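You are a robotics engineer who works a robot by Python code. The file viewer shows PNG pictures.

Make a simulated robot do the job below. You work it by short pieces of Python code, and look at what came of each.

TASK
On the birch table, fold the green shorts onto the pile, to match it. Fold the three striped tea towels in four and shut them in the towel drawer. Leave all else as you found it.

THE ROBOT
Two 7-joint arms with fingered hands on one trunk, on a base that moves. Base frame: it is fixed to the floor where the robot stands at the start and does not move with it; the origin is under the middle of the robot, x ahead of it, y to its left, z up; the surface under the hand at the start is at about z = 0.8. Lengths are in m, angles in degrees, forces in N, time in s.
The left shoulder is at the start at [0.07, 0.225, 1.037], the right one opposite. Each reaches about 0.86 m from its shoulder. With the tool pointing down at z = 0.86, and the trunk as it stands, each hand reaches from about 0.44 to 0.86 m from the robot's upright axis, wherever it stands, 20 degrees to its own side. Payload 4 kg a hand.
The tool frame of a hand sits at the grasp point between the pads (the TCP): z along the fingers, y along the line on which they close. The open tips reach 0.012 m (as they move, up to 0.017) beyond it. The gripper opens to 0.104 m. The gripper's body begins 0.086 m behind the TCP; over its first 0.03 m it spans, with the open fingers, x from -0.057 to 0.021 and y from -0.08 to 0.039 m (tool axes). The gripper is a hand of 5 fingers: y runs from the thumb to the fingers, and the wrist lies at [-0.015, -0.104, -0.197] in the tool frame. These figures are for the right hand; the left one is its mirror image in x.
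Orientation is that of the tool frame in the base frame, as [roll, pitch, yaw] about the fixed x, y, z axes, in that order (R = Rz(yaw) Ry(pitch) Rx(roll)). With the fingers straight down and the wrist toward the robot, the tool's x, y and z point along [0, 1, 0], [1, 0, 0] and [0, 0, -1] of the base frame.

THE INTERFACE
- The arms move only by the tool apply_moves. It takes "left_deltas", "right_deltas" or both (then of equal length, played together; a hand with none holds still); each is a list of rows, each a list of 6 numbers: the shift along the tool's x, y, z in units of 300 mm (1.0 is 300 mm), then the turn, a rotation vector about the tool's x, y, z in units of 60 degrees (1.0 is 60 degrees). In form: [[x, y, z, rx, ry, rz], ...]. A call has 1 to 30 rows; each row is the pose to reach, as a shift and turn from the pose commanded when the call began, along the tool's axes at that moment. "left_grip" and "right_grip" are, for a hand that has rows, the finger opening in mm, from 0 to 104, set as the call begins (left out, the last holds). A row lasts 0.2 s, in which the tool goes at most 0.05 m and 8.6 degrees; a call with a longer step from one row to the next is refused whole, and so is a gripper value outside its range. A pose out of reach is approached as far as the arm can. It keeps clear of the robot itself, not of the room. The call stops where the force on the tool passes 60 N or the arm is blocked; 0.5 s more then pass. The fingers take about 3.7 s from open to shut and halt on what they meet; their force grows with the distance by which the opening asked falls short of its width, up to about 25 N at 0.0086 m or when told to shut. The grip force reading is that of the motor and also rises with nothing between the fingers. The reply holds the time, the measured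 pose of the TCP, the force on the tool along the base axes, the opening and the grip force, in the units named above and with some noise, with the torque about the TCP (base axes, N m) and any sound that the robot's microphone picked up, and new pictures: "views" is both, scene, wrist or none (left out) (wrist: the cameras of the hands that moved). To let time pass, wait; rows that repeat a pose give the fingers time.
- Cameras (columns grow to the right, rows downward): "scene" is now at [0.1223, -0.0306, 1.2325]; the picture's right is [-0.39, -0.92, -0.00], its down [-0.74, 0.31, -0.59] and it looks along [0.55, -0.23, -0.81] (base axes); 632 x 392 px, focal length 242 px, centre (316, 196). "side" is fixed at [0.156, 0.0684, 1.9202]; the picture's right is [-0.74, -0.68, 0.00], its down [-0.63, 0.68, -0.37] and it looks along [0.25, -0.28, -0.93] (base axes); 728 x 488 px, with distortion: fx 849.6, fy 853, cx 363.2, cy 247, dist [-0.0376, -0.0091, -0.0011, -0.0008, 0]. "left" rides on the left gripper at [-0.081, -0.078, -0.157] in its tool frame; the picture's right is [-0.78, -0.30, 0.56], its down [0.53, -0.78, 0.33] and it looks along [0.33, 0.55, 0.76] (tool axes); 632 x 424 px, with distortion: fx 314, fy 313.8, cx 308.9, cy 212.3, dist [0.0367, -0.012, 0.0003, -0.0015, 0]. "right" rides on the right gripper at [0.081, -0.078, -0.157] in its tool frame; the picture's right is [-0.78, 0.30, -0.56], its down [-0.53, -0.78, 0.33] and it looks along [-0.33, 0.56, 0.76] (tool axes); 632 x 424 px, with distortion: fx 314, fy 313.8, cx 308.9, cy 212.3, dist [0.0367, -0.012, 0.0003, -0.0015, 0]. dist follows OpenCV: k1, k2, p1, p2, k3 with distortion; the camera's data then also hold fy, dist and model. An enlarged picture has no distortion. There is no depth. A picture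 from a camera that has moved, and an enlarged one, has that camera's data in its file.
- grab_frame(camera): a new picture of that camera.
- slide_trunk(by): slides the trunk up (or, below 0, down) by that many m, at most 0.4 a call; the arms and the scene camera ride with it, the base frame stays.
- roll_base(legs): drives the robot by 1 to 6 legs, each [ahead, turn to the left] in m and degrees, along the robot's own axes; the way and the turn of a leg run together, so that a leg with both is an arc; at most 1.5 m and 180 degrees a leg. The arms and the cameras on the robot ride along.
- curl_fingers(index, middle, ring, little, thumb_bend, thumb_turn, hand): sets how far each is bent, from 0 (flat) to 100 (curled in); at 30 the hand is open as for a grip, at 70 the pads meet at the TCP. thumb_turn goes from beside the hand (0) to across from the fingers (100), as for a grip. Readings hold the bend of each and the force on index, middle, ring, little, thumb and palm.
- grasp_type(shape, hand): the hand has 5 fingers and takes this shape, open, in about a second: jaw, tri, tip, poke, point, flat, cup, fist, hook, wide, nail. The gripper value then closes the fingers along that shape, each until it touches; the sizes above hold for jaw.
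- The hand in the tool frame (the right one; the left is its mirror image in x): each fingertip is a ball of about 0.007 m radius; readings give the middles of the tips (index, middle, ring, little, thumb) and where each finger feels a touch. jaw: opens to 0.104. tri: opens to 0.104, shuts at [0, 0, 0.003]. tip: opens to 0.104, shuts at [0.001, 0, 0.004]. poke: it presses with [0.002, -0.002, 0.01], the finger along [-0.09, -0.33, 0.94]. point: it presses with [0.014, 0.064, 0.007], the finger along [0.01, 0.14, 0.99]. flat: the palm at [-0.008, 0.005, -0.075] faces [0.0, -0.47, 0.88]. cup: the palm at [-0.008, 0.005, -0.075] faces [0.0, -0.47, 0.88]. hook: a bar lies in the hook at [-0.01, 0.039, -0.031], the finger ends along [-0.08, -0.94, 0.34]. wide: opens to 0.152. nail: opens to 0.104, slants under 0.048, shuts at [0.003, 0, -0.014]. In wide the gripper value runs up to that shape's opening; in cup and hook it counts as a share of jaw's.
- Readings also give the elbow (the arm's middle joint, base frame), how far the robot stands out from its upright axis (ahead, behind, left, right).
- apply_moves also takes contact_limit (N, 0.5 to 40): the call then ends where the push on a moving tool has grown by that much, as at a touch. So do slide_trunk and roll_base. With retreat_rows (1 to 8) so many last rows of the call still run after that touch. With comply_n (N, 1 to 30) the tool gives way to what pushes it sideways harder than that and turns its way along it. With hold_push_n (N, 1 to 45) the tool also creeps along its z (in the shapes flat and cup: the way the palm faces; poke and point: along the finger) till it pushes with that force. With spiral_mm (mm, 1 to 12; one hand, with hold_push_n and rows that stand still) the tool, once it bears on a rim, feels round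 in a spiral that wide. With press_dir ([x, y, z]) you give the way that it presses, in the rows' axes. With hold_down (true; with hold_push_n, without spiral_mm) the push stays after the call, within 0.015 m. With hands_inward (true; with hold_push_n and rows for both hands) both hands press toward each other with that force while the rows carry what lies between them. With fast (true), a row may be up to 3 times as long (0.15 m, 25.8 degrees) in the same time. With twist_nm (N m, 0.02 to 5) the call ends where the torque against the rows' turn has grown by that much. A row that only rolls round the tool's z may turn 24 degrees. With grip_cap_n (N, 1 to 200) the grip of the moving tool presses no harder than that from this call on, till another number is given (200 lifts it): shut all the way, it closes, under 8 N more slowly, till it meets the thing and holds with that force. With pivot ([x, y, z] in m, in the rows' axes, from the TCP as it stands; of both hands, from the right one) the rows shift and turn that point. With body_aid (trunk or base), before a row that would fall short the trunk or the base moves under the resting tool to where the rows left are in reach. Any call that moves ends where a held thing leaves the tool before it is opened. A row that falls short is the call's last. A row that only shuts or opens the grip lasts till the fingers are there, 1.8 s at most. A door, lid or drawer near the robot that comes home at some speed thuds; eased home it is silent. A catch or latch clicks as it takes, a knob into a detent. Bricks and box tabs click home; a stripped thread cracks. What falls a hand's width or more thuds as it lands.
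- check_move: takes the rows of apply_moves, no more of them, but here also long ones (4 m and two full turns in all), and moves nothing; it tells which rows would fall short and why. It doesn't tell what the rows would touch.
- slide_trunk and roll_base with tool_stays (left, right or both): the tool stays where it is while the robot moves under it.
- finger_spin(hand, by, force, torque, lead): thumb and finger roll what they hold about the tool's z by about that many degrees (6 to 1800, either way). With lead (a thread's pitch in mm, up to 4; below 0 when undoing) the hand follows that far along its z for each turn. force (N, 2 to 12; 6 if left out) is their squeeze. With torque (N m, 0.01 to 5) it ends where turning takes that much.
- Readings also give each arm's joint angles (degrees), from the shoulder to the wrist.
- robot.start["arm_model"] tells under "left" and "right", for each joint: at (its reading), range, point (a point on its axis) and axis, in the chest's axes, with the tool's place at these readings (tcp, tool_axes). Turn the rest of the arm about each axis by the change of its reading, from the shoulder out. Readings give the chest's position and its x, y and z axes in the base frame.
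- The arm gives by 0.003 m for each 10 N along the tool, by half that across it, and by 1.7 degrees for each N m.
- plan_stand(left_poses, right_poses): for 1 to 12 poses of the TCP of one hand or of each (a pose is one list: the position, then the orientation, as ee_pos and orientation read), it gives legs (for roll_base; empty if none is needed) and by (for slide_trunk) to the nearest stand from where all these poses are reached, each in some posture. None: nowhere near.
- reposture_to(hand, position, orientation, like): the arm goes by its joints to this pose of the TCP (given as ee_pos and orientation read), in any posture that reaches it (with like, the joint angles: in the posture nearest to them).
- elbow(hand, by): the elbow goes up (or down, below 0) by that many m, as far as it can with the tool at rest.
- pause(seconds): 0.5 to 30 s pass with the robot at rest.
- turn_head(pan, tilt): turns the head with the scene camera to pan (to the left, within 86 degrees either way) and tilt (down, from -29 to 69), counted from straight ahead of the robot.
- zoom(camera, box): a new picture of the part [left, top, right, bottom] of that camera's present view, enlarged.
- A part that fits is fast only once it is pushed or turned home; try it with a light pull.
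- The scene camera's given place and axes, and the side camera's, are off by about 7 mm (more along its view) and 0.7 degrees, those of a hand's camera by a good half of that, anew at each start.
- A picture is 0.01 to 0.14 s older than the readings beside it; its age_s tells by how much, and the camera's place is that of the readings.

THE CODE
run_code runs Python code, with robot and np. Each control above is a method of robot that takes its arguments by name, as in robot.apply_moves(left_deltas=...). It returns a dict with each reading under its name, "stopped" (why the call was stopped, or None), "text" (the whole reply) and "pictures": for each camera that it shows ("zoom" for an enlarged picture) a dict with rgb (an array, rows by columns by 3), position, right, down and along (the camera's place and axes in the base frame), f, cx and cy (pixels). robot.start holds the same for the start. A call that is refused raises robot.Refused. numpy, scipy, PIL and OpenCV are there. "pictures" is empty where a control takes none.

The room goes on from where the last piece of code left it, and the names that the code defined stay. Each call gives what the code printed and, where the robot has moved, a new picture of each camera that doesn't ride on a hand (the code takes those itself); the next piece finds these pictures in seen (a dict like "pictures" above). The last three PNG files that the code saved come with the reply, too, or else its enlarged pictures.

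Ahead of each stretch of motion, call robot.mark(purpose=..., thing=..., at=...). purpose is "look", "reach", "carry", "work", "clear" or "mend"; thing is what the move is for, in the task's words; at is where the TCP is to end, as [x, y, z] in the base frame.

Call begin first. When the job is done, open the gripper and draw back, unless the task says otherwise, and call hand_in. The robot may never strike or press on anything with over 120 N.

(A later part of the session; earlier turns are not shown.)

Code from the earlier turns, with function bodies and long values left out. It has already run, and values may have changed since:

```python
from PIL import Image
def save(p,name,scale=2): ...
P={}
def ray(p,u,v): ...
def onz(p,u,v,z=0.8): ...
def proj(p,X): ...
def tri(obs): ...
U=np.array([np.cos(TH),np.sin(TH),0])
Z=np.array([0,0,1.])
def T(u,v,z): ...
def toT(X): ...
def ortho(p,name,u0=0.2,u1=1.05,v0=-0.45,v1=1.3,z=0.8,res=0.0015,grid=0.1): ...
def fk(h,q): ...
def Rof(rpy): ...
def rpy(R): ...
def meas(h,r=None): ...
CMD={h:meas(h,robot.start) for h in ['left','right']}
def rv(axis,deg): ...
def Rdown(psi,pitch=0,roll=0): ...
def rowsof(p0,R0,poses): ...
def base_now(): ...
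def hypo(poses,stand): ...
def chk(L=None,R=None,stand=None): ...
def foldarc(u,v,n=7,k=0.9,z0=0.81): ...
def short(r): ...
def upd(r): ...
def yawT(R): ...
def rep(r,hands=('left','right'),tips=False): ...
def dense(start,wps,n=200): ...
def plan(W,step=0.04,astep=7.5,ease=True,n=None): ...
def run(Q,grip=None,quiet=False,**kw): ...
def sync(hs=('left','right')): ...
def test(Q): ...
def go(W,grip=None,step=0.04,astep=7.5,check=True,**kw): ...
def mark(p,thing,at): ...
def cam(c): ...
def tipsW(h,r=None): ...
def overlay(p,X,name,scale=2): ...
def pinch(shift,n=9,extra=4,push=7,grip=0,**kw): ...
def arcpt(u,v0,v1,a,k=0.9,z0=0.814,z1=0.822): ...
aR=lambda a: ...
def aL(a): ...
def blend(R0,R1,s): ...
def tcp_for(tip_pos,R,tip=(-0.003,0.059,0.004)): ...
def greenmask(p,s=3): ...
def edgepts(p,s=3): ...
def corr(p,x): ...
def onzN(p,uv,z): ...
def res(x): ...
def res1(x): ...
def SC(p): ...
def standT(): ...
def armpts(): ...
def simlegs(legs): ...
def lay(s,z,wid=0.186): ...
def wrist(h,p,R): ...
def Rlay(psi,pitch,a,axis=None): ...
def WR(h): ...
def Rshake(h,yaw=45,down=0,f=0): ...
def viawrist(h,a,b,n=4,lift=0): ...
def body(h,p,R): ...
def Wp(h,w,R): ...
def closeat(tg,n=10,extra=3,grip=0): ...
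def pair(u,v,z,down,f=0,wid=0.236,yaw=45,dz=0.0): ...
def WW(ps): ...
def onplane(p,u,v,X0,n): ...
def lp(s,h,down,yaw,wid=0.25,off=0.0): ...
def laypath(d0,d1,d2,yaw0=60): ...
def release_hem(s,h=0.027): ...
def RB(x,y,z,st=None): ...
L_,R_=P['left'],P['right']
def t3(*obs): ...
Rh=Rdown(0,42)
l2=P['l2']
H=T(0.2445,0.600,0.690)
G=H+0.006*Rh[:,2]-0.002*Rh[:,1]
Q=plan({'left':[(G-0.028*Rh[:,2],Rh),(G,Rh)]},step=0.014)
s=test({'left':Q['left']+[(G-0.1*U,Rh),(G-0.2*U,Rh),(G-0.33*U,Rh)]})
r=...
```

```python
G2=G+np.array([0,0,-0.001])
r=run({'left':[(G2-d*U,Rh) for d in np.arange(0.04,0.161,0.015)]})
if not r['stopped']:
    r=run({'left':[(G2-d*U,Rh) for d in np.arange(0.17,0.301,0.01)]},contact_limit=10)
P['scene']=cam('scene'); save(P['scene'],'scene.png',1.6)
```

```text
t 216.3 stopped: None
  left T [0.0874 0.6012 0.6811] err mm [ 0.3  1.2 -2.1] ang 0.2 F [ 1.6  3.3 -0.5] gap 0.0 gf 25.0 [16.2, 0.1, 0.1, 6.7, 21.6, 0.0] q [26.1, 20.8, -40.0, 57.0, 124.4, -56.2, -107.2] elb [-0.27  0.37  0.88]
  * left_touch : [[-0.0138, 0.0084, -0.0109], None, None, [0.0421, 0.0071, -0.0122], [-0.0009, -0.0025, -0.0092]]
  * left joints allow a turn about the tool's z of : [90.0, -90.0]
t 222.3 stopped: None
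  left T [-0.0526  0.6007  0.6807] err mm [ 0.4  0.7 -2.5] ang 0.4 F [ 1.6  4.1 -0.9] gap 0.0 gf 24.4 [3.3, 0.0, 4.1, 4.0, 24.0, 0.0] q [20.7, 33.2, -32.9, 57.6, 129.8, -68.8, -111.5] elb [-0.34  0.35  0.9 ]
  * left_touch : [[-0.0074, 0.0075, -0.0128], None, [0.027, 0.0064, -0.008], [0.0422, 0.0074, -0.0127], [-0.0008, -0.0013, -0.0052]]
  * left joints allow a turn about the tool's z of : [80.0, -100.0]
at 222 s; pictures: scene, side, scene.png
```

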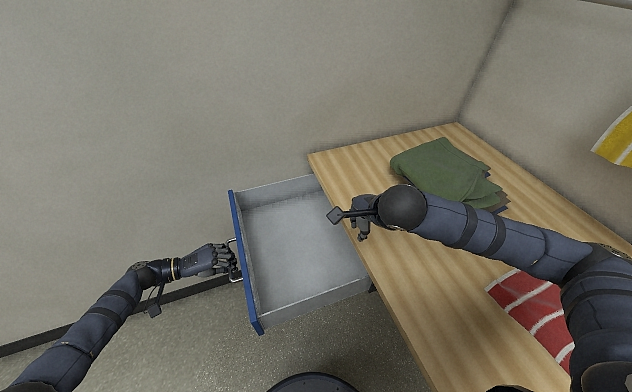

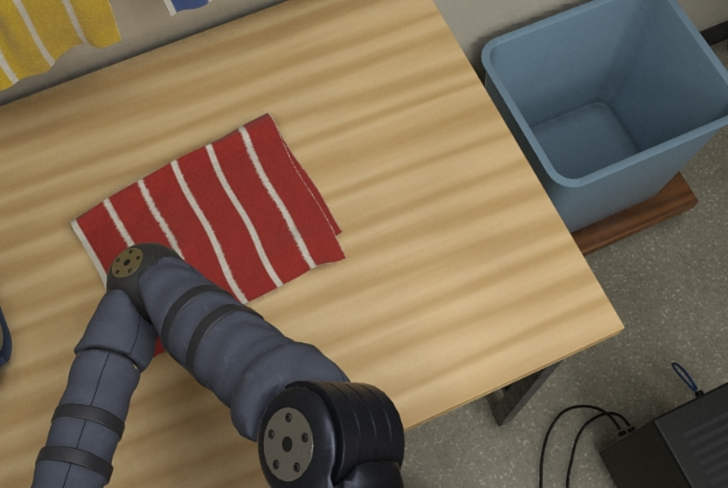

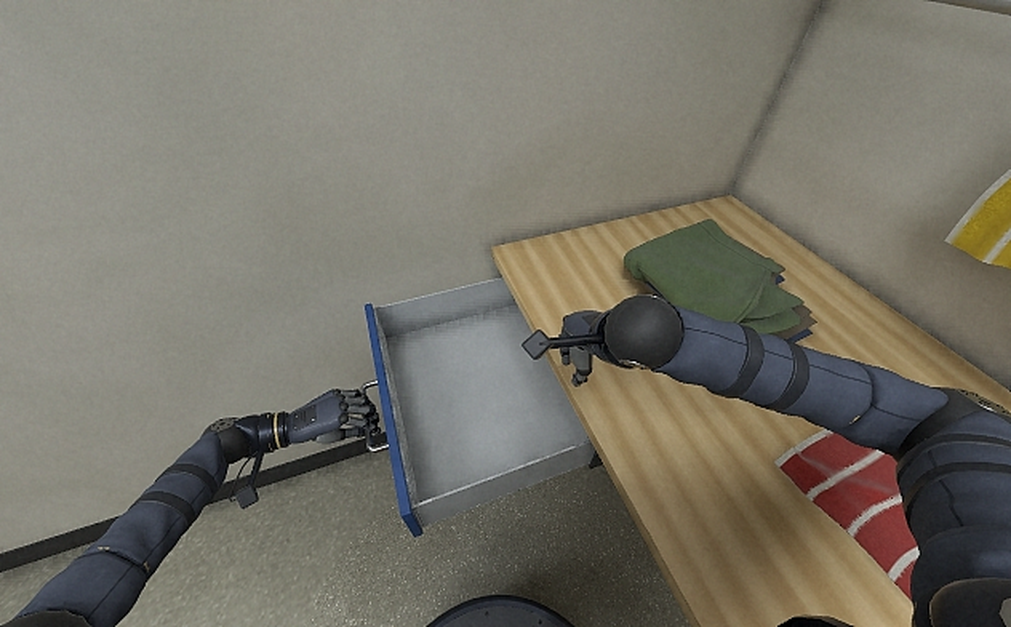

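```python
z=robot.zoom(camera='scene',box=[200,160,400,345])['pictures']['zoom']; P['zd']=z; save(z,'a.png',2)
P['left']=cam('left'); P['right']=cam('right'); save(P['right'],'right.png',1.5); save(P['left'],'left.png',1.5)
```

```text
at 222 s; pictures: a.png, right.png, left.png
```

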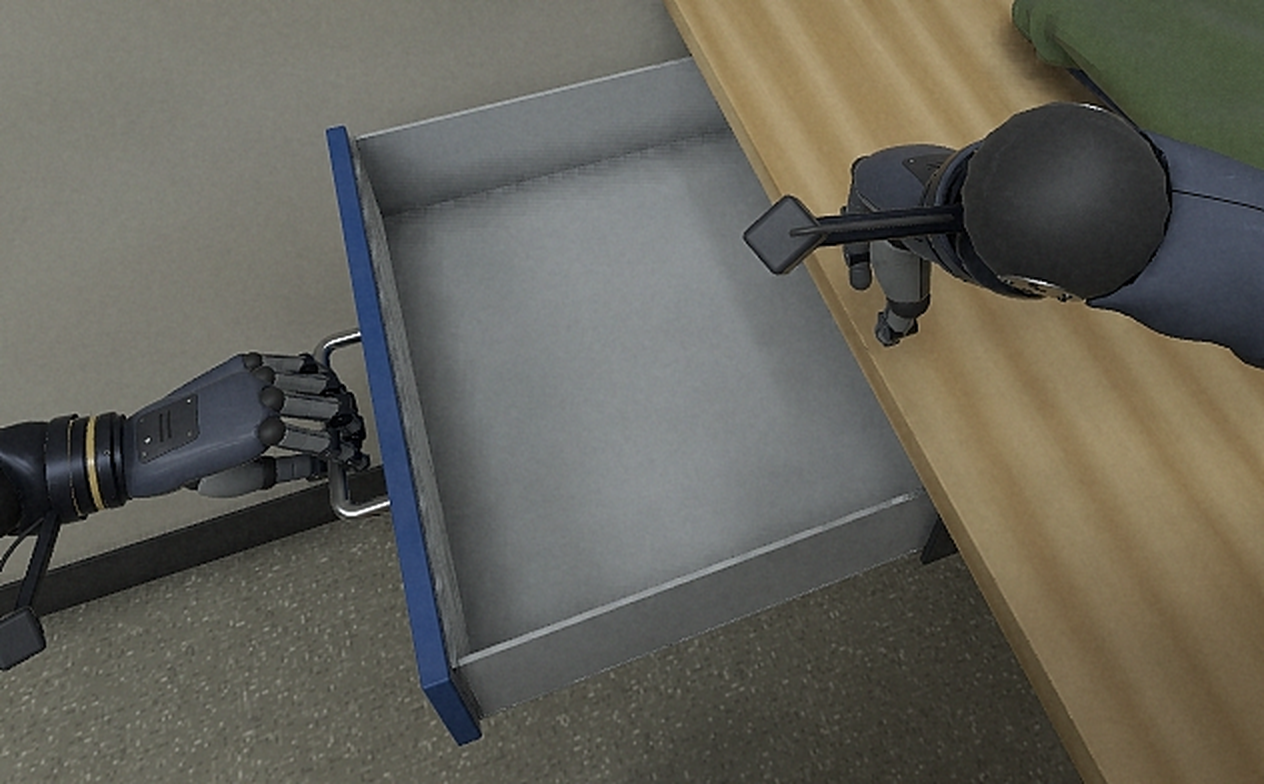

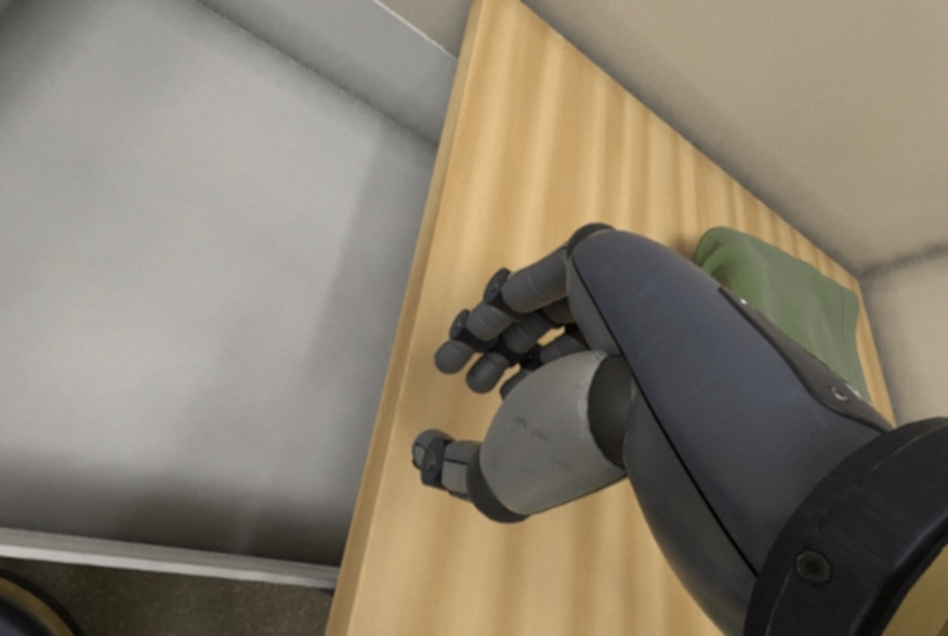

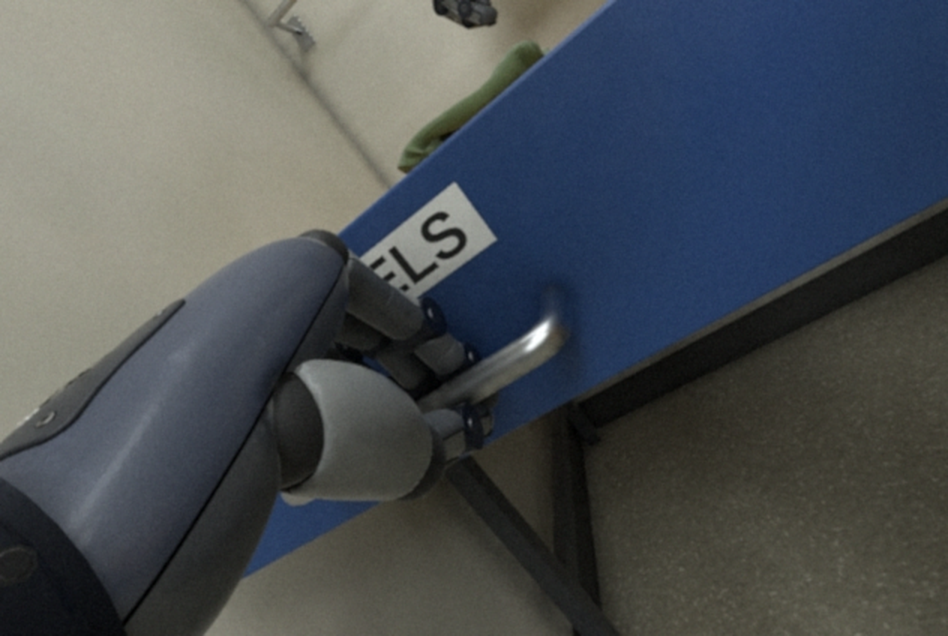

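```python
zs=SC(P['zd']); R_=P['right']
def lineV(obsA,obsB):
    # line along U seen in two cameras: solve for (v,z)
    A=[];b=[]
    for p,s,x,y in (obsA,obsB):
        o,d=ray(p,x/s,y/s); o=toT(o); d=toT(d); n=np.array([d[2],-d[1]]); A.append(n); b.append(n@o[1:])
    return np.linalg.solve(A,b).round(4)
print('far rim',lineV((zs,2,690,58),(R_,1.5,455,56)),'far floor',lineV((zs,2,725,128),(R_,1.5,435,145)),'near rim',lineV((zs,2,915,496),(R_,1.5,330,581)))
for nm,(x,y),z0 in [('front top near outer',(425,686),0.762),('front top near inner',(448,679),0.762),('front top far outer',(327,129),0.762),('front top far inner',(344,127),0.762),('near rim L',(458,663),0.745),('near rim R',(915,496),0.745),('far rim L',(358,138),0.745),('far rim R',(690,58),0.745),('floor far L',(384,218),0.645),('floor far R',(725,128),0.645),('front bot',(460,744),0.64),('side bot',(482,717),0.64)]:
    print(nm,toT(onz(zs,x/2,y/2,z0)).round(3))
print('bar',[toT(onz(zs,x/2,y/2,0.69)).round(3) for x,y in [(343,510),(320,350)]])
```

```text
far rim [0.8147 0.7686] far floor [0.8105 0.6745] near rim [0.4113 0.7523]
front top near outer [-0.025  0.406  0.762]
front top near inner [-0.013  0.405  0.762]
front top far outer [-0.023  0.843  0.762]
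front top far inner [-0.01   0.84   0.762]
near rim L [-0.008  0.417  0.745]
near rim R [0.278 0.414 0.745]
far rim L [-0.002  0.842  0.745]
far rim R [0.286 0.839 0.745]
floor far L [-0.003  0.838  0.645]
floor far R [0.321 0.836 0.645]
front bot [-0.026  0.406  0.64 ]
side bot [-0.01   0.416  0.64 ]
bar [array([-0.065,  0.557,  0.69 ]), array([-0.065,  0.688,  0.69 ])]
at 222 s; pictures: none, as the robot has not moved
```

```python
u,v,ph=standT()
def ridge(c,f,half,z,rollL=15,pL=1,pR=1,rollR=0):
    """c (u,v) middle; f direction near->far (deg); half = half the distance between the hands"""
    d=rv(Z,f)@U; m=T(c[0],c[1],z)
    return (m+half*d,Rdown(f-90,pL,rollL)),(m-half*d,Rdown(f+90,pR,rollR))
for h0 in (5,-3,-10):
  for rl in (8,15):
    st=(u,v,h0,0)
    a=ridge((0.648,0.129),6,0.097,0.86,rl); b=ridge((0.648,0.129),6,0.097,0.812,rl); c=ridge((0.57,0.12),6,0.097,1.03,rl)
    print(h0,rl,short(chk(L=[(RB(0.55,0.14,0.92,st[:3]),Rdown(h0-85,10,8)),a[0],b[0],c[0]],R=[(RB(0.48,-0.1,0.88,st[:3]),Rdown(h0+45,0,0)),a[1],b[1],c[1]],stand=st)))
for h1 in (70,77,85):
    st=(u,v,h1,0)
    ps=[ridge((0.17,0.62),90,0.097,1.03,12),ridge((0.2,0.625),90,0.097,0.80,12),ridge((0.13,0.625),90,0.097,0.72,12,-5,-5),ridge((0.07,0.625),90,0.097,0.68,12,-10,-10)]
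    print(h1,short(chk(L=[p[0] for p in ps],R=[(RB(0.48,-0.1,0.98,st[:3]),Rdown(h1+45,0,0))]+[p[1] for p in ps[1:]],stand=st)))
```

```text
5 8 {'left ': 'row 2, 3, 4 (row 2: the arm is stretched; short by 0.034 m and 1.0 degrees; another posture of the arm reaches the last pose; with body_aid the robot '}
5 15 {'left ': 'row 2, 3 (row 2: the arm is stretched; short by 0.011 m and 0.0 degrees; another posture of the arm reaches the last pose; with body_aid the robot loo'}
-3 8 {'left ': 'row 3 (row 3: the arm is stretched; short by 0.043 m and 0.0 degrees; another posture of the arm reaches the last pose; with body_aid the robot looks '}
-3 15 {}
-10 8 {}
-10 15 {}
70 {}
77 {}
85 {}
at 222 s; pictures: scene, side
```

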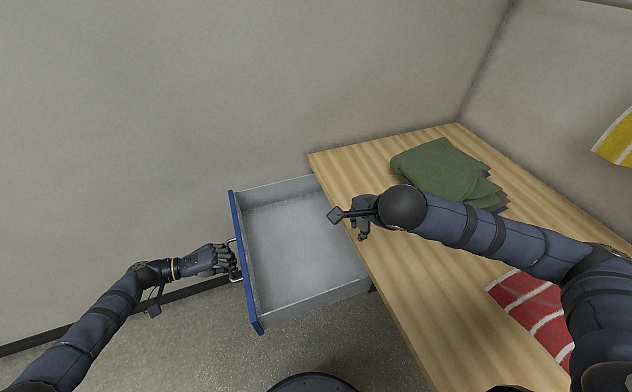

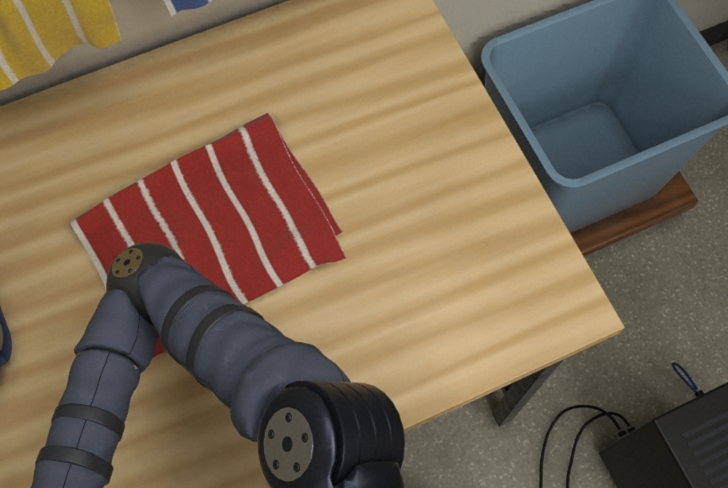

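```python
p0=CMD['left'][0]
hov=(RB(0.53,0.15,0.92),Rdown(ph-84,8,8))
Q=plan({'left':[(p0-0.04*Rh[:,2],Rh),(p0-0.075*Rh[:,2]+0.06*Z-0.0*U,Rdown(-3,30,2)),hov]},step=0.035)
s=test(Q); print(s,len(Q['left']),[toT(q[0]).round(3) for q in Q['left']])
if not s:
    mark('clear','towel drawer handle',hov[0])
    r=run({'left':[(p0,Rh)]},{'left':30},quiet=True); print(r['left_finger_gap'],r['stopped'])
    r=run(Q)
    legs=[[0.05,-80]]; print(simlegs(legs))
```

```text
{} 10 [array([-0.066,  0.6  ,  0.695]), array([-0.084,  0.6  ,  0.723]), array([-0.096,  0.6  ,  0.754]), array([-0.102,  0.6  ,  0.786]), array([-0.101,  0.601,  0.819]), array([-0.089,  0.605,  0.85 ]), array([-0.071,  0.612,  0.876]), array([-0.048,  0.619,  0.899]), array([-0.029,  0.625,  0.914]), array([-0.02 ,  0.628,  0.92 ])]
0.0285 None
t 226.7 stopped: None
  left T [-0.0203  0.6285  0.9194] err mm [-0.8  0.9 -0.6] ang 0.5 F [-1.7  1.  -1. ] gap 0.0291 gf 0.1 [0.0, 0.1, 0.1, 0.0, 0.0, 0.1] q [51.8, 47.4, -46.8, 100.4, 93.5, -68.4, -47.2] elb [-0.38  0.44  1.02]
  * left joints allow a turn about the tool's z of : [150.0, -120.0]
{'end': array([ 0.044,  0.105, -3.   ]), 'maxv': np.float64(0.721), 'maxu': np.float64(0.648), 'base_maxu': np.float64(0.044), 'base_minv': np.float64(0.078)}
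at 227 s; pictures: scene, side
```

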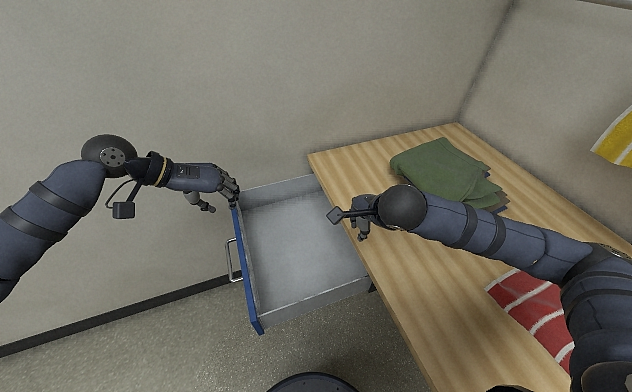

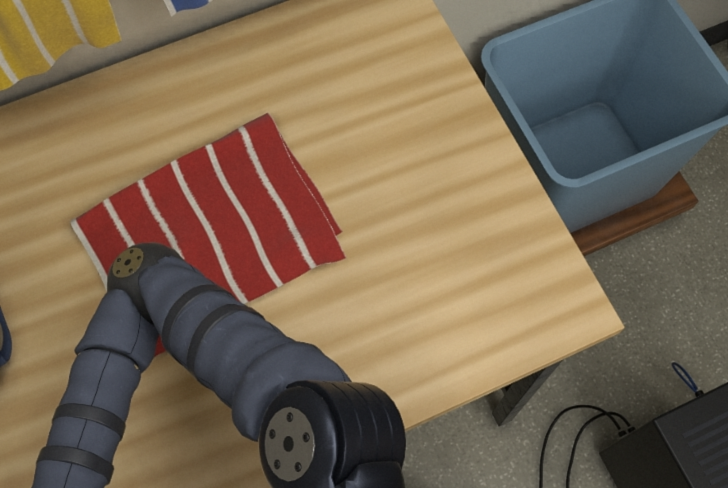

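```python
e=simlegs(legs)['end']
mark('reach','red striped tea towel',T(0.745,0.139,0.815))
r=upd(robot.roll_base(legs=legs)); sync(); rep(r); print(standT())
P['scene']=r['pictures']['scene']; P['left']=cam('left'); P['right']=cam('right')
a=ortho(SC(robot.zoom(camera='scene',box=[190,120,420,300])['pictures']['zoom']),None,0.44,0.84,-0.10,0.36,z=0.805,res=0.0008,grid=0.05)
b=ortho(P['right'],None,0.44,0.84,-0.10,0.36,z=0.805,res=0.0008,grid=0.05)
c=ortho(P['left'],None,0.44,0.84,-0.10,0.36,z=0.805,res=0.0008,grid=0.05)
d=ortho(cam('side'),None,0.44,0.84,-0.10,0.36,z=0.805,res=0.0008,grid=0.05)
Image.fromarray(np.vstack([np.hstack([a,d]),np.hstack([c,b])])).save('o.png')
```

```text
t 230.6 stopped: None
  left T [0.5804 0.2229 0.9192] err mm [ 0.4  0.2 -0.3] ang 0.0 F [-0.2 -2.1  0.7] gap 0.0291 gf 0.1 [0.1, 0.1, 0.0, 0.0, 0.0, 0.0] q [51.9, 47.4, -46.8, 100.4, 93.4, -68.4, -47.1] elb [0.33 0.55 1.02]
  right T [ 0.4888 -0.0939  0.8651] err mm [ 0.4  0.1 -0.3] ang 0.0 F [-0.  -0.4 -0.9] gap 0.023 gf 0.0 [0.0, 0.0, 0.0, 0.1, 0.0, 0.1] q [46.5, 50.4, -59.8, 130.3, 33.6, -88.9, 66.7] elb [ 0.25 -0.38  1.01]
(np.float64(0.04651410710825909), np.float64(0.10421328053526288), np.float64(-3.6999999999999993))
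at 231 s; pictures: scene, side, o.png
```

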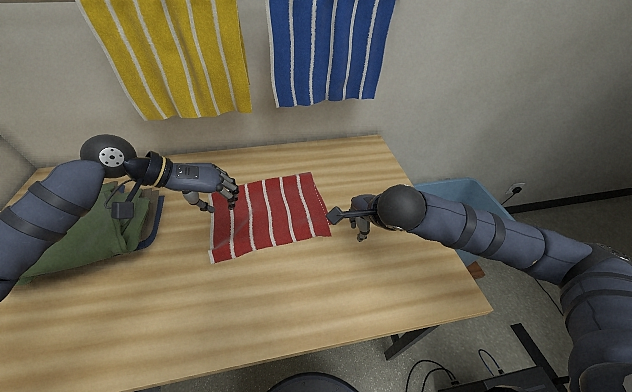

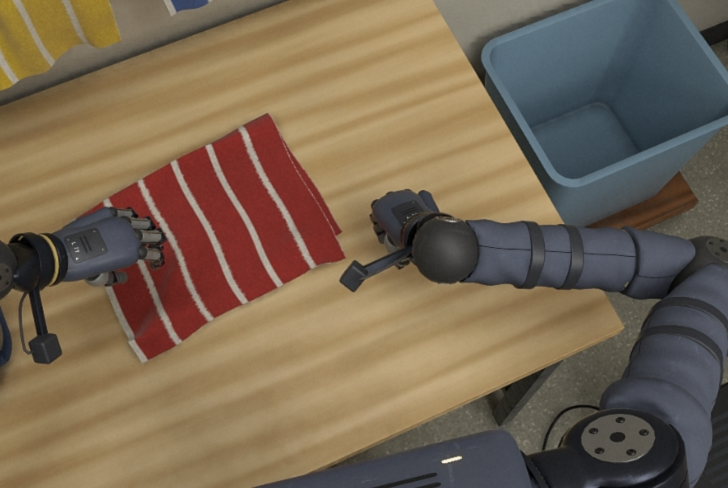

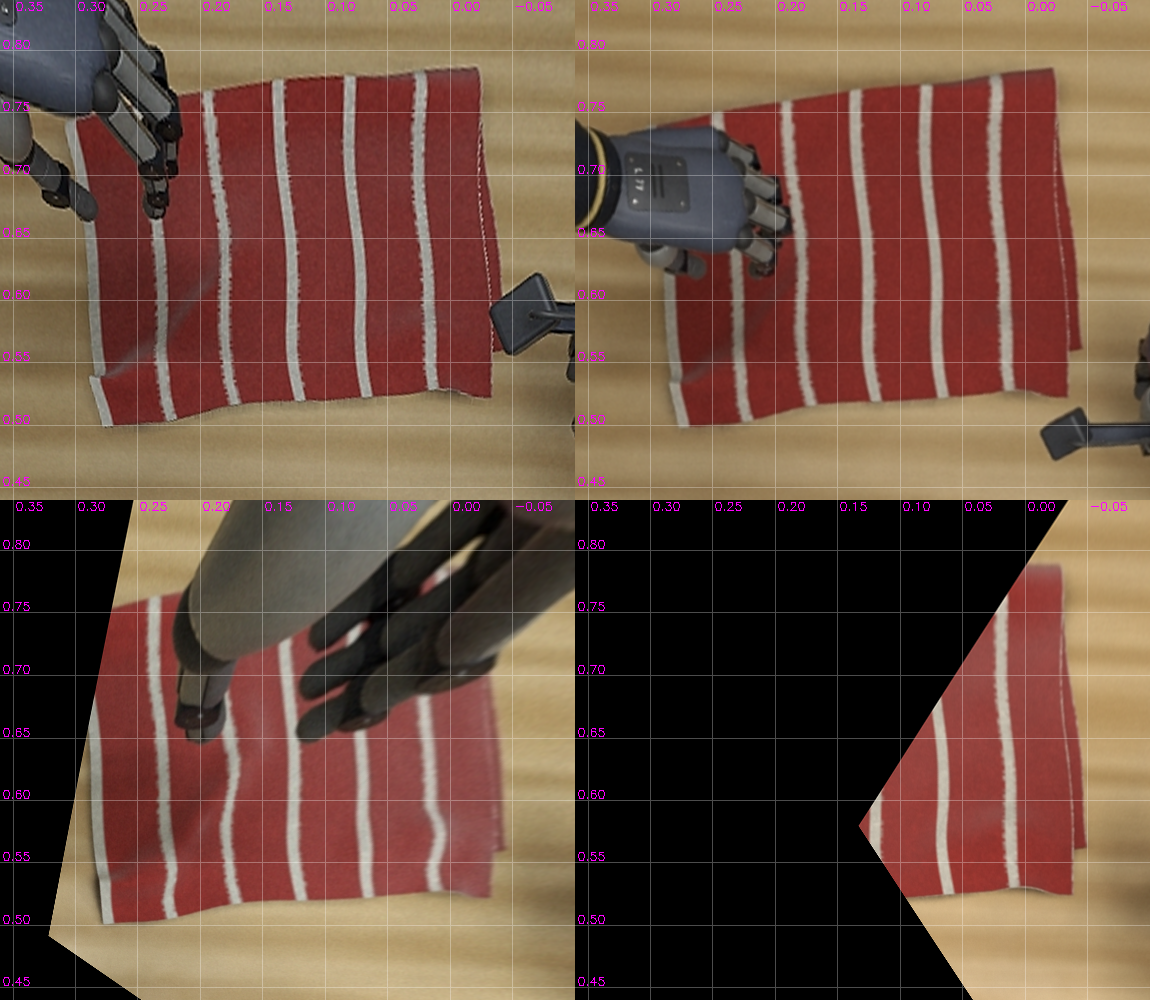

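```python
C=(0.6505,0.127); half=0.098; f=5
a=ridge(C,f,half,0.86,9); b=ridge(C,f,half,0.826,9); e=ridge(C,f,half,0.81,9)
W={'left':[(T(0.69,0.17,0.90),Rdown(-86,4,9)),a[0],b[0]],'right':[(T(0.53,0.05,0.875),Rdown(60,0,0)),a[1],b[1]]}
Q=plan(W)
s=test({'left':Q['left']+[e[0]],'right':Q['right']+[e[1]]}); print(s,len(Q['left']))
if not s:
    mark('reach','red striped tea towel',b[1][0])
    r=run(Q,{'left':60,'right':60})
    r=run({h:[CMD[h]]*7 for h in Q},hold_push_n=9,views='wrist'); rep(r,tips=True)
    P['l']=r['pictures']['left']; P['r']=r['pictures']['right']; save(P['r'],'right.png',1.5); save(P['l'],'left.png',1.5)
```

```text
{} 16
t 234.2 stopped: None
  left T [0.7489 0.1357 0.8262] err mm [0.8 0.2 0.2] ang 0.2 F [-1.1 -0.2  0.2] gap 0.0605 gf 0.0 [0.0, 0.0, 0.0, 0.1, 0.0, 0.0] q [66.8, 10.3, -53.6, 37.8, 83.0, -65.9, -71.3] elb [0.43 0.35 1.04]
  right T [0.5535 0.1186 0.8262] err mm [0.6 0.2 0.2] ang 0.1 F [-0.1 -0.4  0.4] gap 0.0576 gf 0.1 [0.0, 0.0, 0.0, 0.1, 0.0, 0.1] q [60.1, 17.6, -68.3, 80.2, 86.9, -68.0, -47.0] elb [ 0.37 -0.22  1.  ]
  * left joints allow a turn about the tool's z of : [10.0, -110.0]
  * right joints allow a turn about the tool's z of : [130.0, -120.0]
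t 236.1 stopped: None
  left T [0.7501 0.1353 0.8131] err mm [  1.9  -0.2 -12.9] ang 0.3 F [-1.4  2.6  6.9] gap 0.0602 gf 0.1 [0.0, 0.0, 0.0, 0.0, 0.1, 0.1] q [66.3, 8.8, -52.9, 34.0, 83.4, -64.7, -74.5] elb [0.43 0.34 1.03]
  right T [0.552  0.1196 0.8135] err mm [ -0.9   1.1 -12.5] ang 0.4 F [0.1 0.2 8. ] gap 0.0592 gf 0.1 [0.1, 0.1, 0.1, 0.0, 0.0, 0.0] q [59.1, 17.2, -68.8, 79.2, 85.9, -67.2, -47.8] elb [ 0.37 -0.22  1.  ]
  * left_mean force : [0.54, 1.33, 3.34]
  * right_mean force : [0.07, 0.01, 4.6]
  * left joints allow a turn about the tool's z of : [10.0, -110.0]
  * right joints allow a turn about the tool's z of : [200.0, -120.0]
t 236.1 stopped: None
  left T [0.7501 0.1353 0.8131] err mm [-1.2 -0.1  4.6] ang 0.0 F [-1.4  2.6  6.9] gap 0.0602 gf 0.1 [0.0, 0.0, 0.0, 0.0, 0.1, 0.1] q [66.3, 8.8, -52.9, 34.0, 83.4, -64.7, -74.5] elb [0.43 0.34 1.03]
    tips [[np.float64(0.748), np.float64(0.099), np.float64(0.809)], [np.float64(0.765), np.float64(0.1), np.float64(0.811)], [np.float64(0.78), np.float64(0.101), np.float64(0.819)], [np.float64(0.794), np.float64(0.101), np.float64(0.832)], [np.float64(0.747), np.float64(0.173), np.float64(0.809)]]
  right T [0.552  0.1196 0.8135] err mm [-0.8  0.9  4. ] ang 0.0 F [0.1 0.2 8. ] gap 0.0592 gf 0.1 [0.1, 0.1, 0.1, 0.0, 0.0, 0.0] q [59.1, 17.2, -68.8, 79.2, 85.9, -67.2, -47.8] elb [ 0.37 -0.22  1.  ]
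    tips [[np.float64(0.543), np.float64(0.156), np.float64(0.811)], [np.float64(0.56), np.float64(0.157), np.float64(0.809)], [np.float64(0.577), np.float64(0.16), np.float64(0.813)], [np.float64(0.591), np.float64(0.162), np.float64(0.826)], [np.float64(0.555), np.float64(0.081), np.float64(0.809)]]
  * left_mean force : [0.54, 1.33, 3.34]
  * right_mean force : [0.07, 0.01, 4.6]
  * left joints allow a turn about the tool's z of : [10.0, -110.0]
  * right joints allow a turn about the tool's z of : [200.0, -120.0]
at 236 s; pictures: scene, side, right.png, left.png
```

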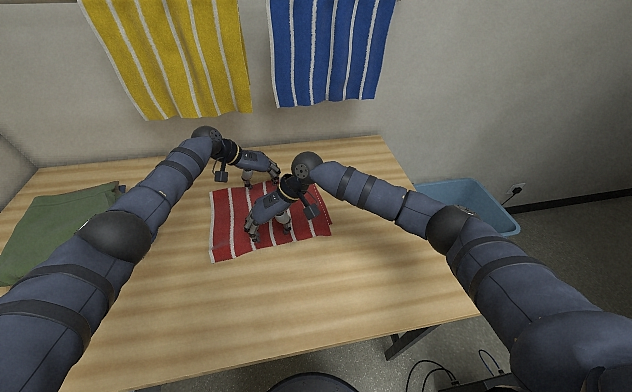

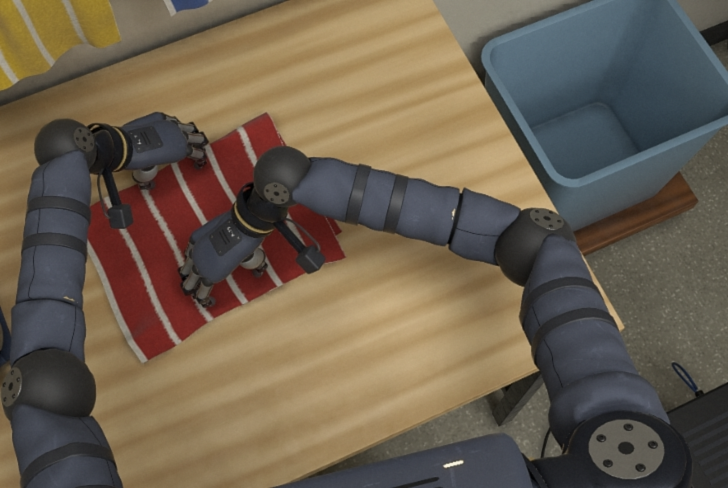

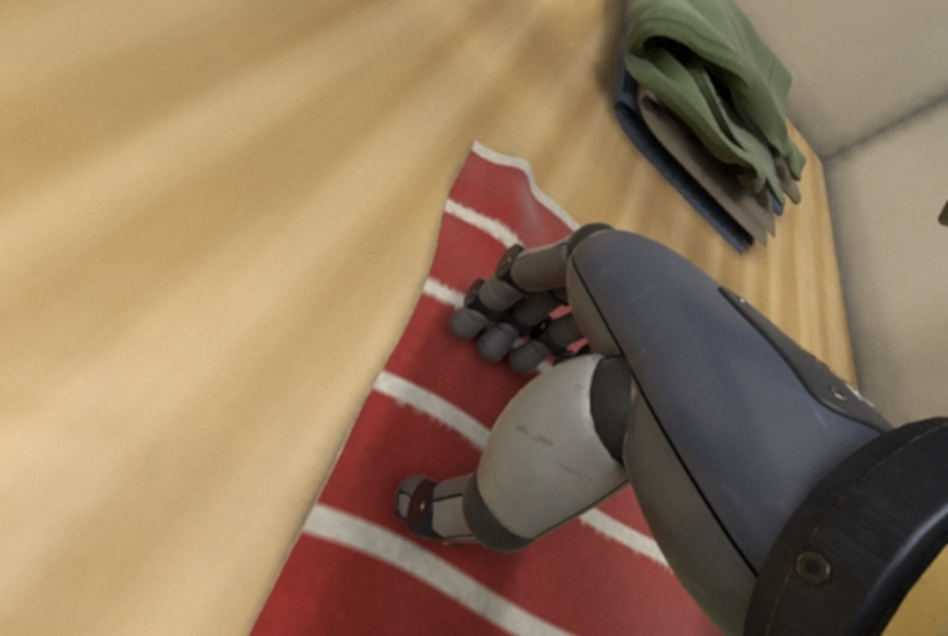

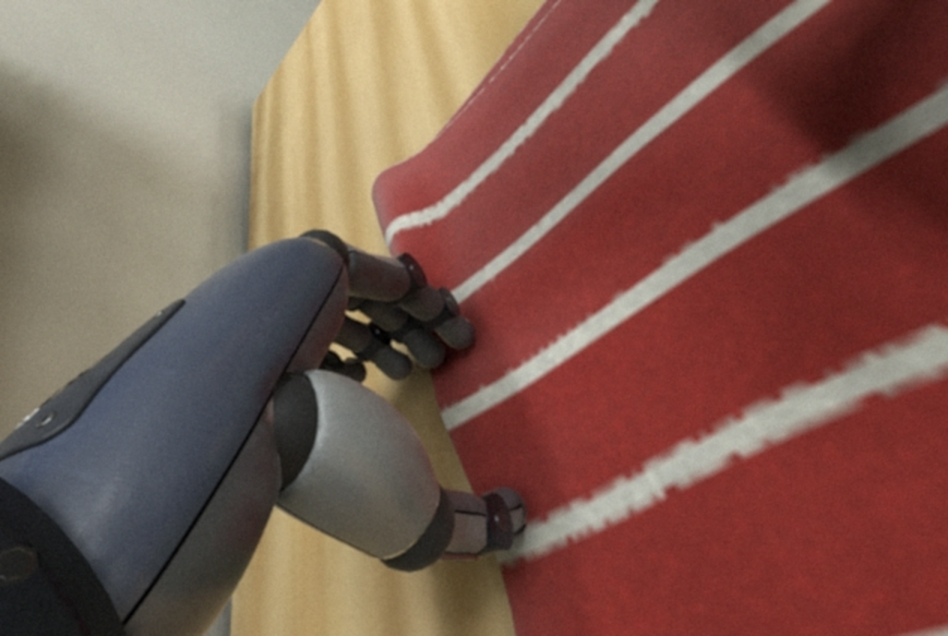

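```python
P['side0']=cam('side')
mark('work','red striped tea towel',CMD['right'][0])
r=pinch({'left':np.zeros(3),'right':np.zeros(3)},n=10,extra=4,push=9,views='wrist')
P['l']=r['pictures']['left']; P['r']=r['pictures']['right']; save(P['r'],'right.png',1.5); save(P['l'],'left.png',1.5)
z=robot.zoom(camera='scene',box=[195,150,355,280])['pictures']['zoom']; save(z,'a.png',1.5)
```

```text
t 241.6 stopped: None
  left T [0.7508 0.1341 0.8137] err mm [-0.4 -1.3  5.2] ang 0.3 F [0.5 0.  9.6] gap 0.0045 gf 25.3 [0.1, 0.1, 0.0, 0.0, 0.1, 0.1] q [66.4, 8.6, -52.7, 33.7, 83.4, -64.6, -74.9] elb [0.43 0.34 1.03]
  right T [0.5522 0.1193 0.8138] err mm [-0.5  0.6  4.3] ang 0.3 F [-0.3 -1.2  8.4] gap 0.0 gf 25.0 [0.1, 0.1, 0.0, 0.0, 0.0, 0.1] q [58.9, 17.2, -68.6, 79.1, 86.1, -67.2, -48.1] elb [ 0.37 -0.22  1.  ]
  * left_mean force : [-0.19, 0.43, 9.01]
  * right_mean force : [-0.3, -0.77, 9.06]
  * left joints allow a turn about the tool's z of : [0.0, -110.0]
  * right joints allow a turn about the tool's z of : [140.0, -100.0]
at 242 s; pictures: scene, side, right.png, left.png, a.png
```

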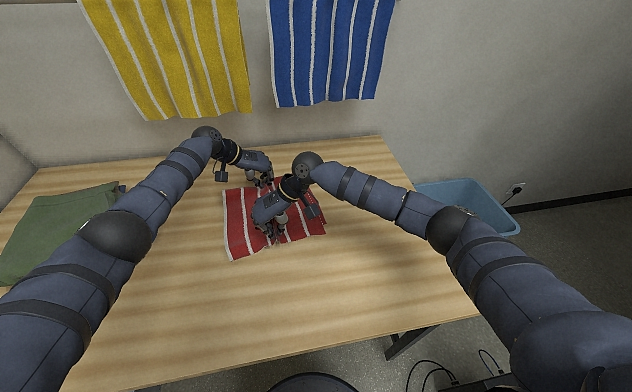

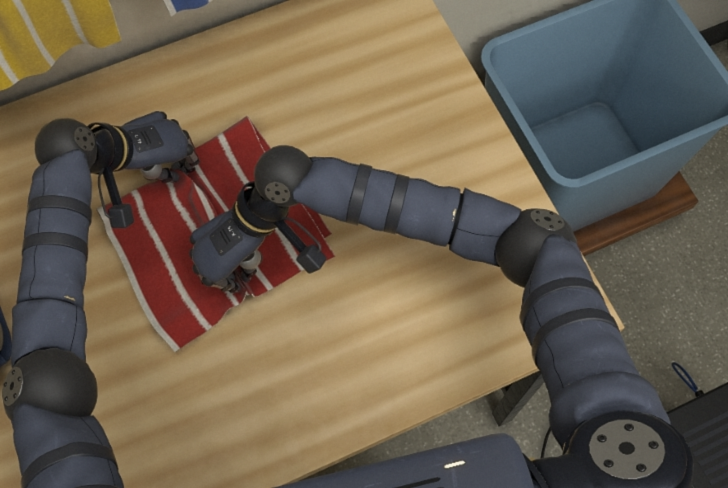

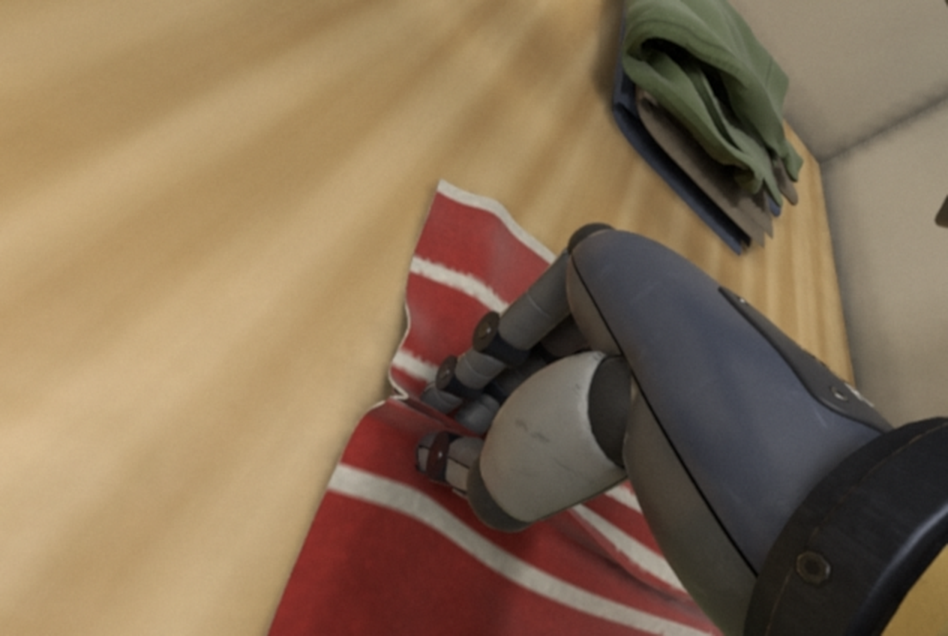

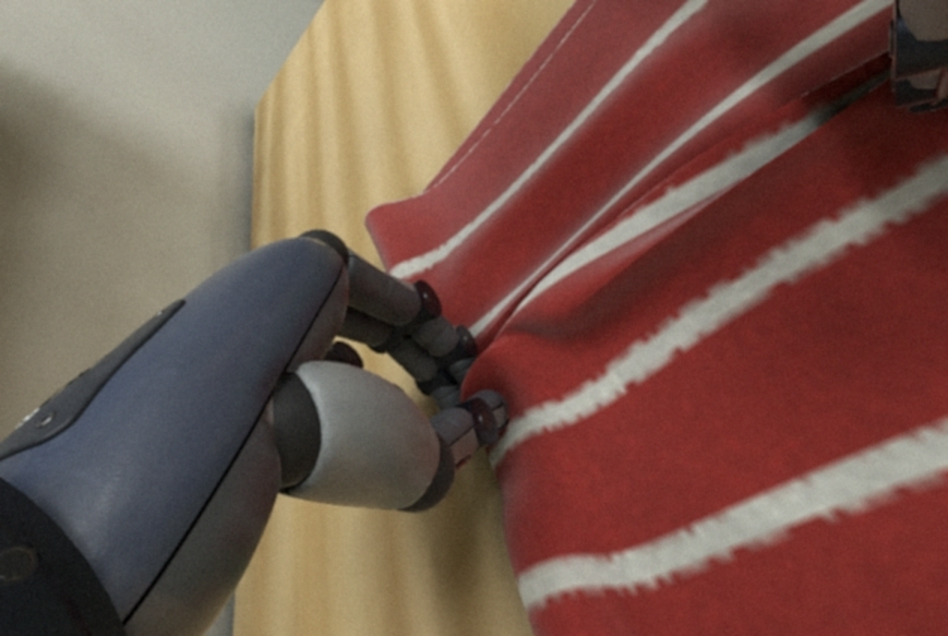

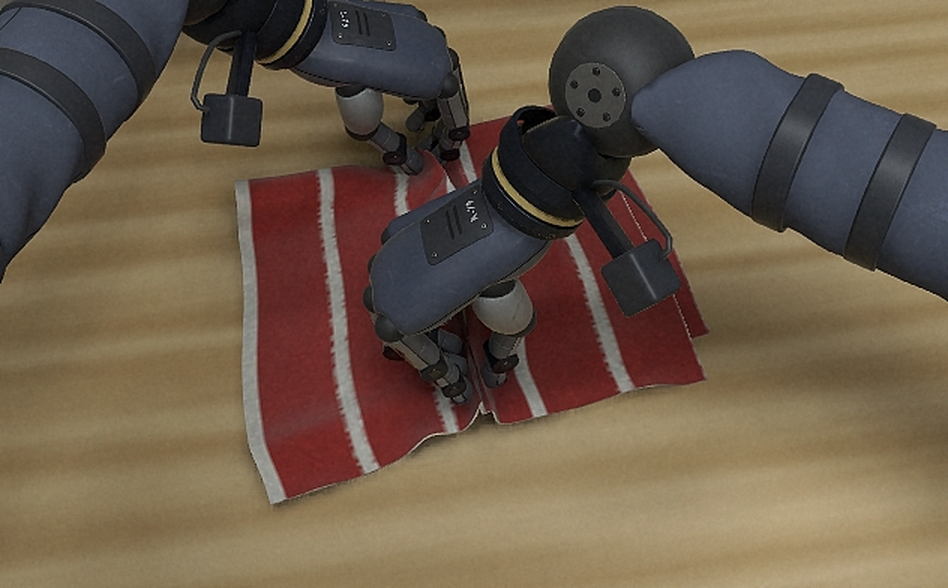

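```python
z=robot.zoom(camera='right',box=[200,200,360,330])['pictures']['zoom']; save(z,'a.png',1.2)
a=ridge((C[0]-0.004,C[1]),f,half+0.001,0.865,9)
mark('work','red striped tea towel',T(0.47,0.11,1.03))
r=go({'left':[a[0]],'right':[a[1]]},step=0.012,views='wrist')
P['l']=r['pictures']['left']; P['r']=r['pictures']['right']; save(P['r'],'right.png',1.5); save(P['l'],'left.png',1.5)
z=robot.zoom(camera='scene',box=[195,140,355,280])['pictures']['zoom']; save(z,'a.png',1.5)
```

```text
t 243.3 stopped: None
  left T [0.7453 0.1354 0.8648] err mm [ 0.1 -0.3 -0.2] ang 0.5 F [ 0.1  0.7 -1. ] gap 0.0042 gf 25.0 [0.0, 0.0, 0.0, 0.0, 0.0, 0.0] q [68.4, 12.3, -52.6, 43.7, 81.7, -69.6, -65.9] elb [0.44 0.36 1.05]
  right T [0.5484 0.1186 0.8658] err mm [0.5 0.3 0.8] ang 0.1 F [ 0.  -0.1 -1.5] gap 0.0 gf 24.6 [0.0, 0.1, 0.0, 0.0, 0.1, 0.1] q [62.6, 18.4, -66.3, 84.2, 87.4, -71.3, -42.6] elb [ 0.38 -0.23  1.01]
  * left joints allow a turn about the tool's z of : [10.0, -110.0]
  * right joints allow a turn about the tool's z of : [200.0, -130.0]
at 244 s; pictures: scene, side, right.png, left.png, a.png
```

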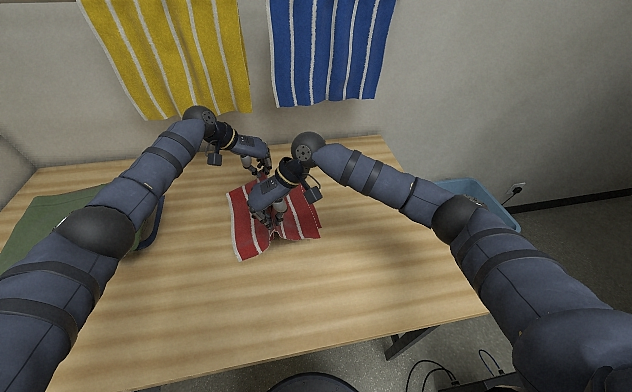

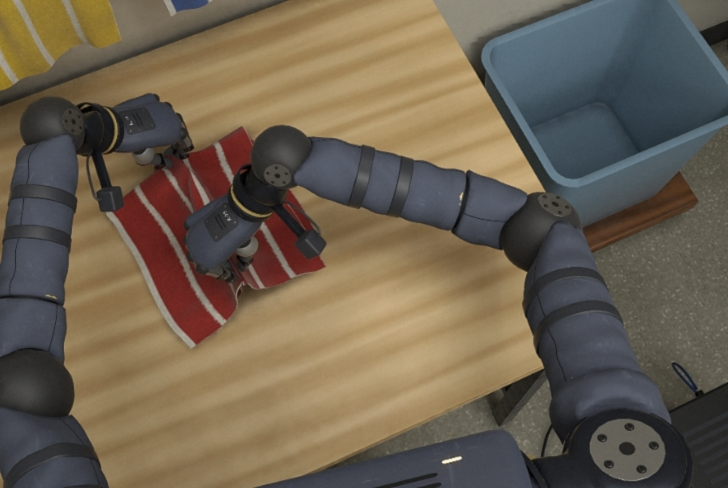

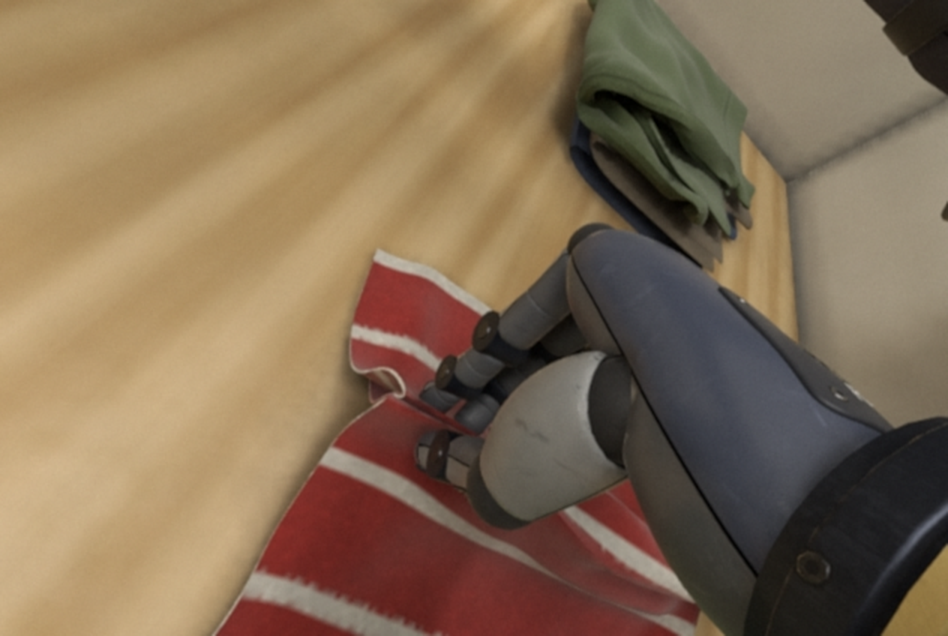

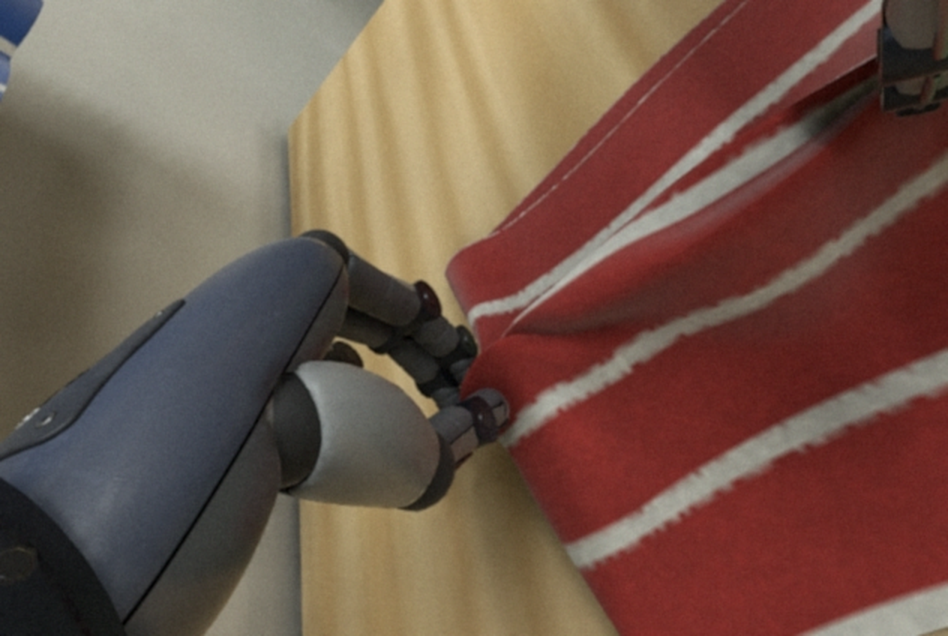

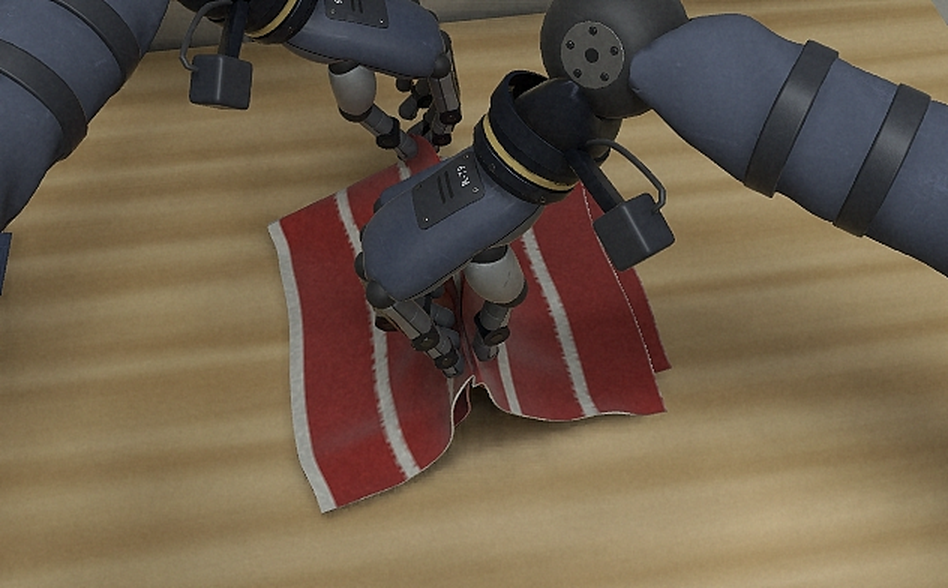

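```python
u,v,ph=standT(); H1=75; hf=half+0.002
def unturn(ps,da):
    b=T(u,v,0); Rz=rv(Z,-da); return tuple((Rz@(p-b)+b,Rz@R) for p,R in ps)
over=ridge((0.185,0.628),90,hf,1.05,9)
tgt=unturn(over,H1-ph); print([toT(t[0]).round(3) for t in tgt])
ps=[ridge((C[0]-0.012,C[1]-0.004),5,hf,0.95,9),tgt]
Q=plan(WW(ps),step=0.022); s=test(Q); print(s,len(Q['left']))
dr=[over,ridge((0.2,0.628),90,hf,0.80,9),ridge((0.13,0.628),90,hf,0.72,9,-5,5),ridge((0.07,0.628),90,hf,0.675,9,-10,10)]
print(short(chk(L=[p[0] for p in dr],R=[p[1] for p in dr],stand=(u,v,H1,0))))
if not s:
    r=run(Q,views='wrist')
    P['l']=r['pictures']['left']; P['r']=r['pictures']['right']; save(P['r'],'right.png',1.5); save(P['l'],'left.png',1.5)
    z=robot.zoom(camera='scene',box=[180,30,460,260])['pictures']['zoom']; save(z,'a.png',1.5)
```

```text
[array([0.685, 0.091, 1.05 ]), array([0.489, 0.051, 1.05 ])]
{} 12
{}
t 246.9 stopped: None
  left T [0.6864 0.0892 1.0502] err mm [ 1.  -1.4  0.2] ang 0.3 F [ 0.4  0.2 -0.9] gap 0.0038 gf 24.9 [0.0, 0.0, 0.0, 0.0, 0.1, 0.1] q [79.8, 16.2, -52.6, 69.4, 78.7, -80.9, -32.1] elb [0.45 0.38 1.11]
  right T [0.4899 0.052  1.0504] err mm [0.6 0.6 0.4] ang 0.4 F [ 0.5  0.2 -0.5] gap 0.0 gf 24.9 [0.0, 0.0, 0.1, 0.0, 0.0, 0.1] q [76.2, 27.9, -54.8, 99.6, 104.5, -89.0, -33.0] elb [ 0.38 -0.28  1.09]
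  * left joints allow a turn about the tool's z of : [50.0, -110.0]
  * right joints allow a turn about the tool's z of : [230.0, -140.0]
at 248 s; pictures: scene, side, right.png, left.png, a.png
```

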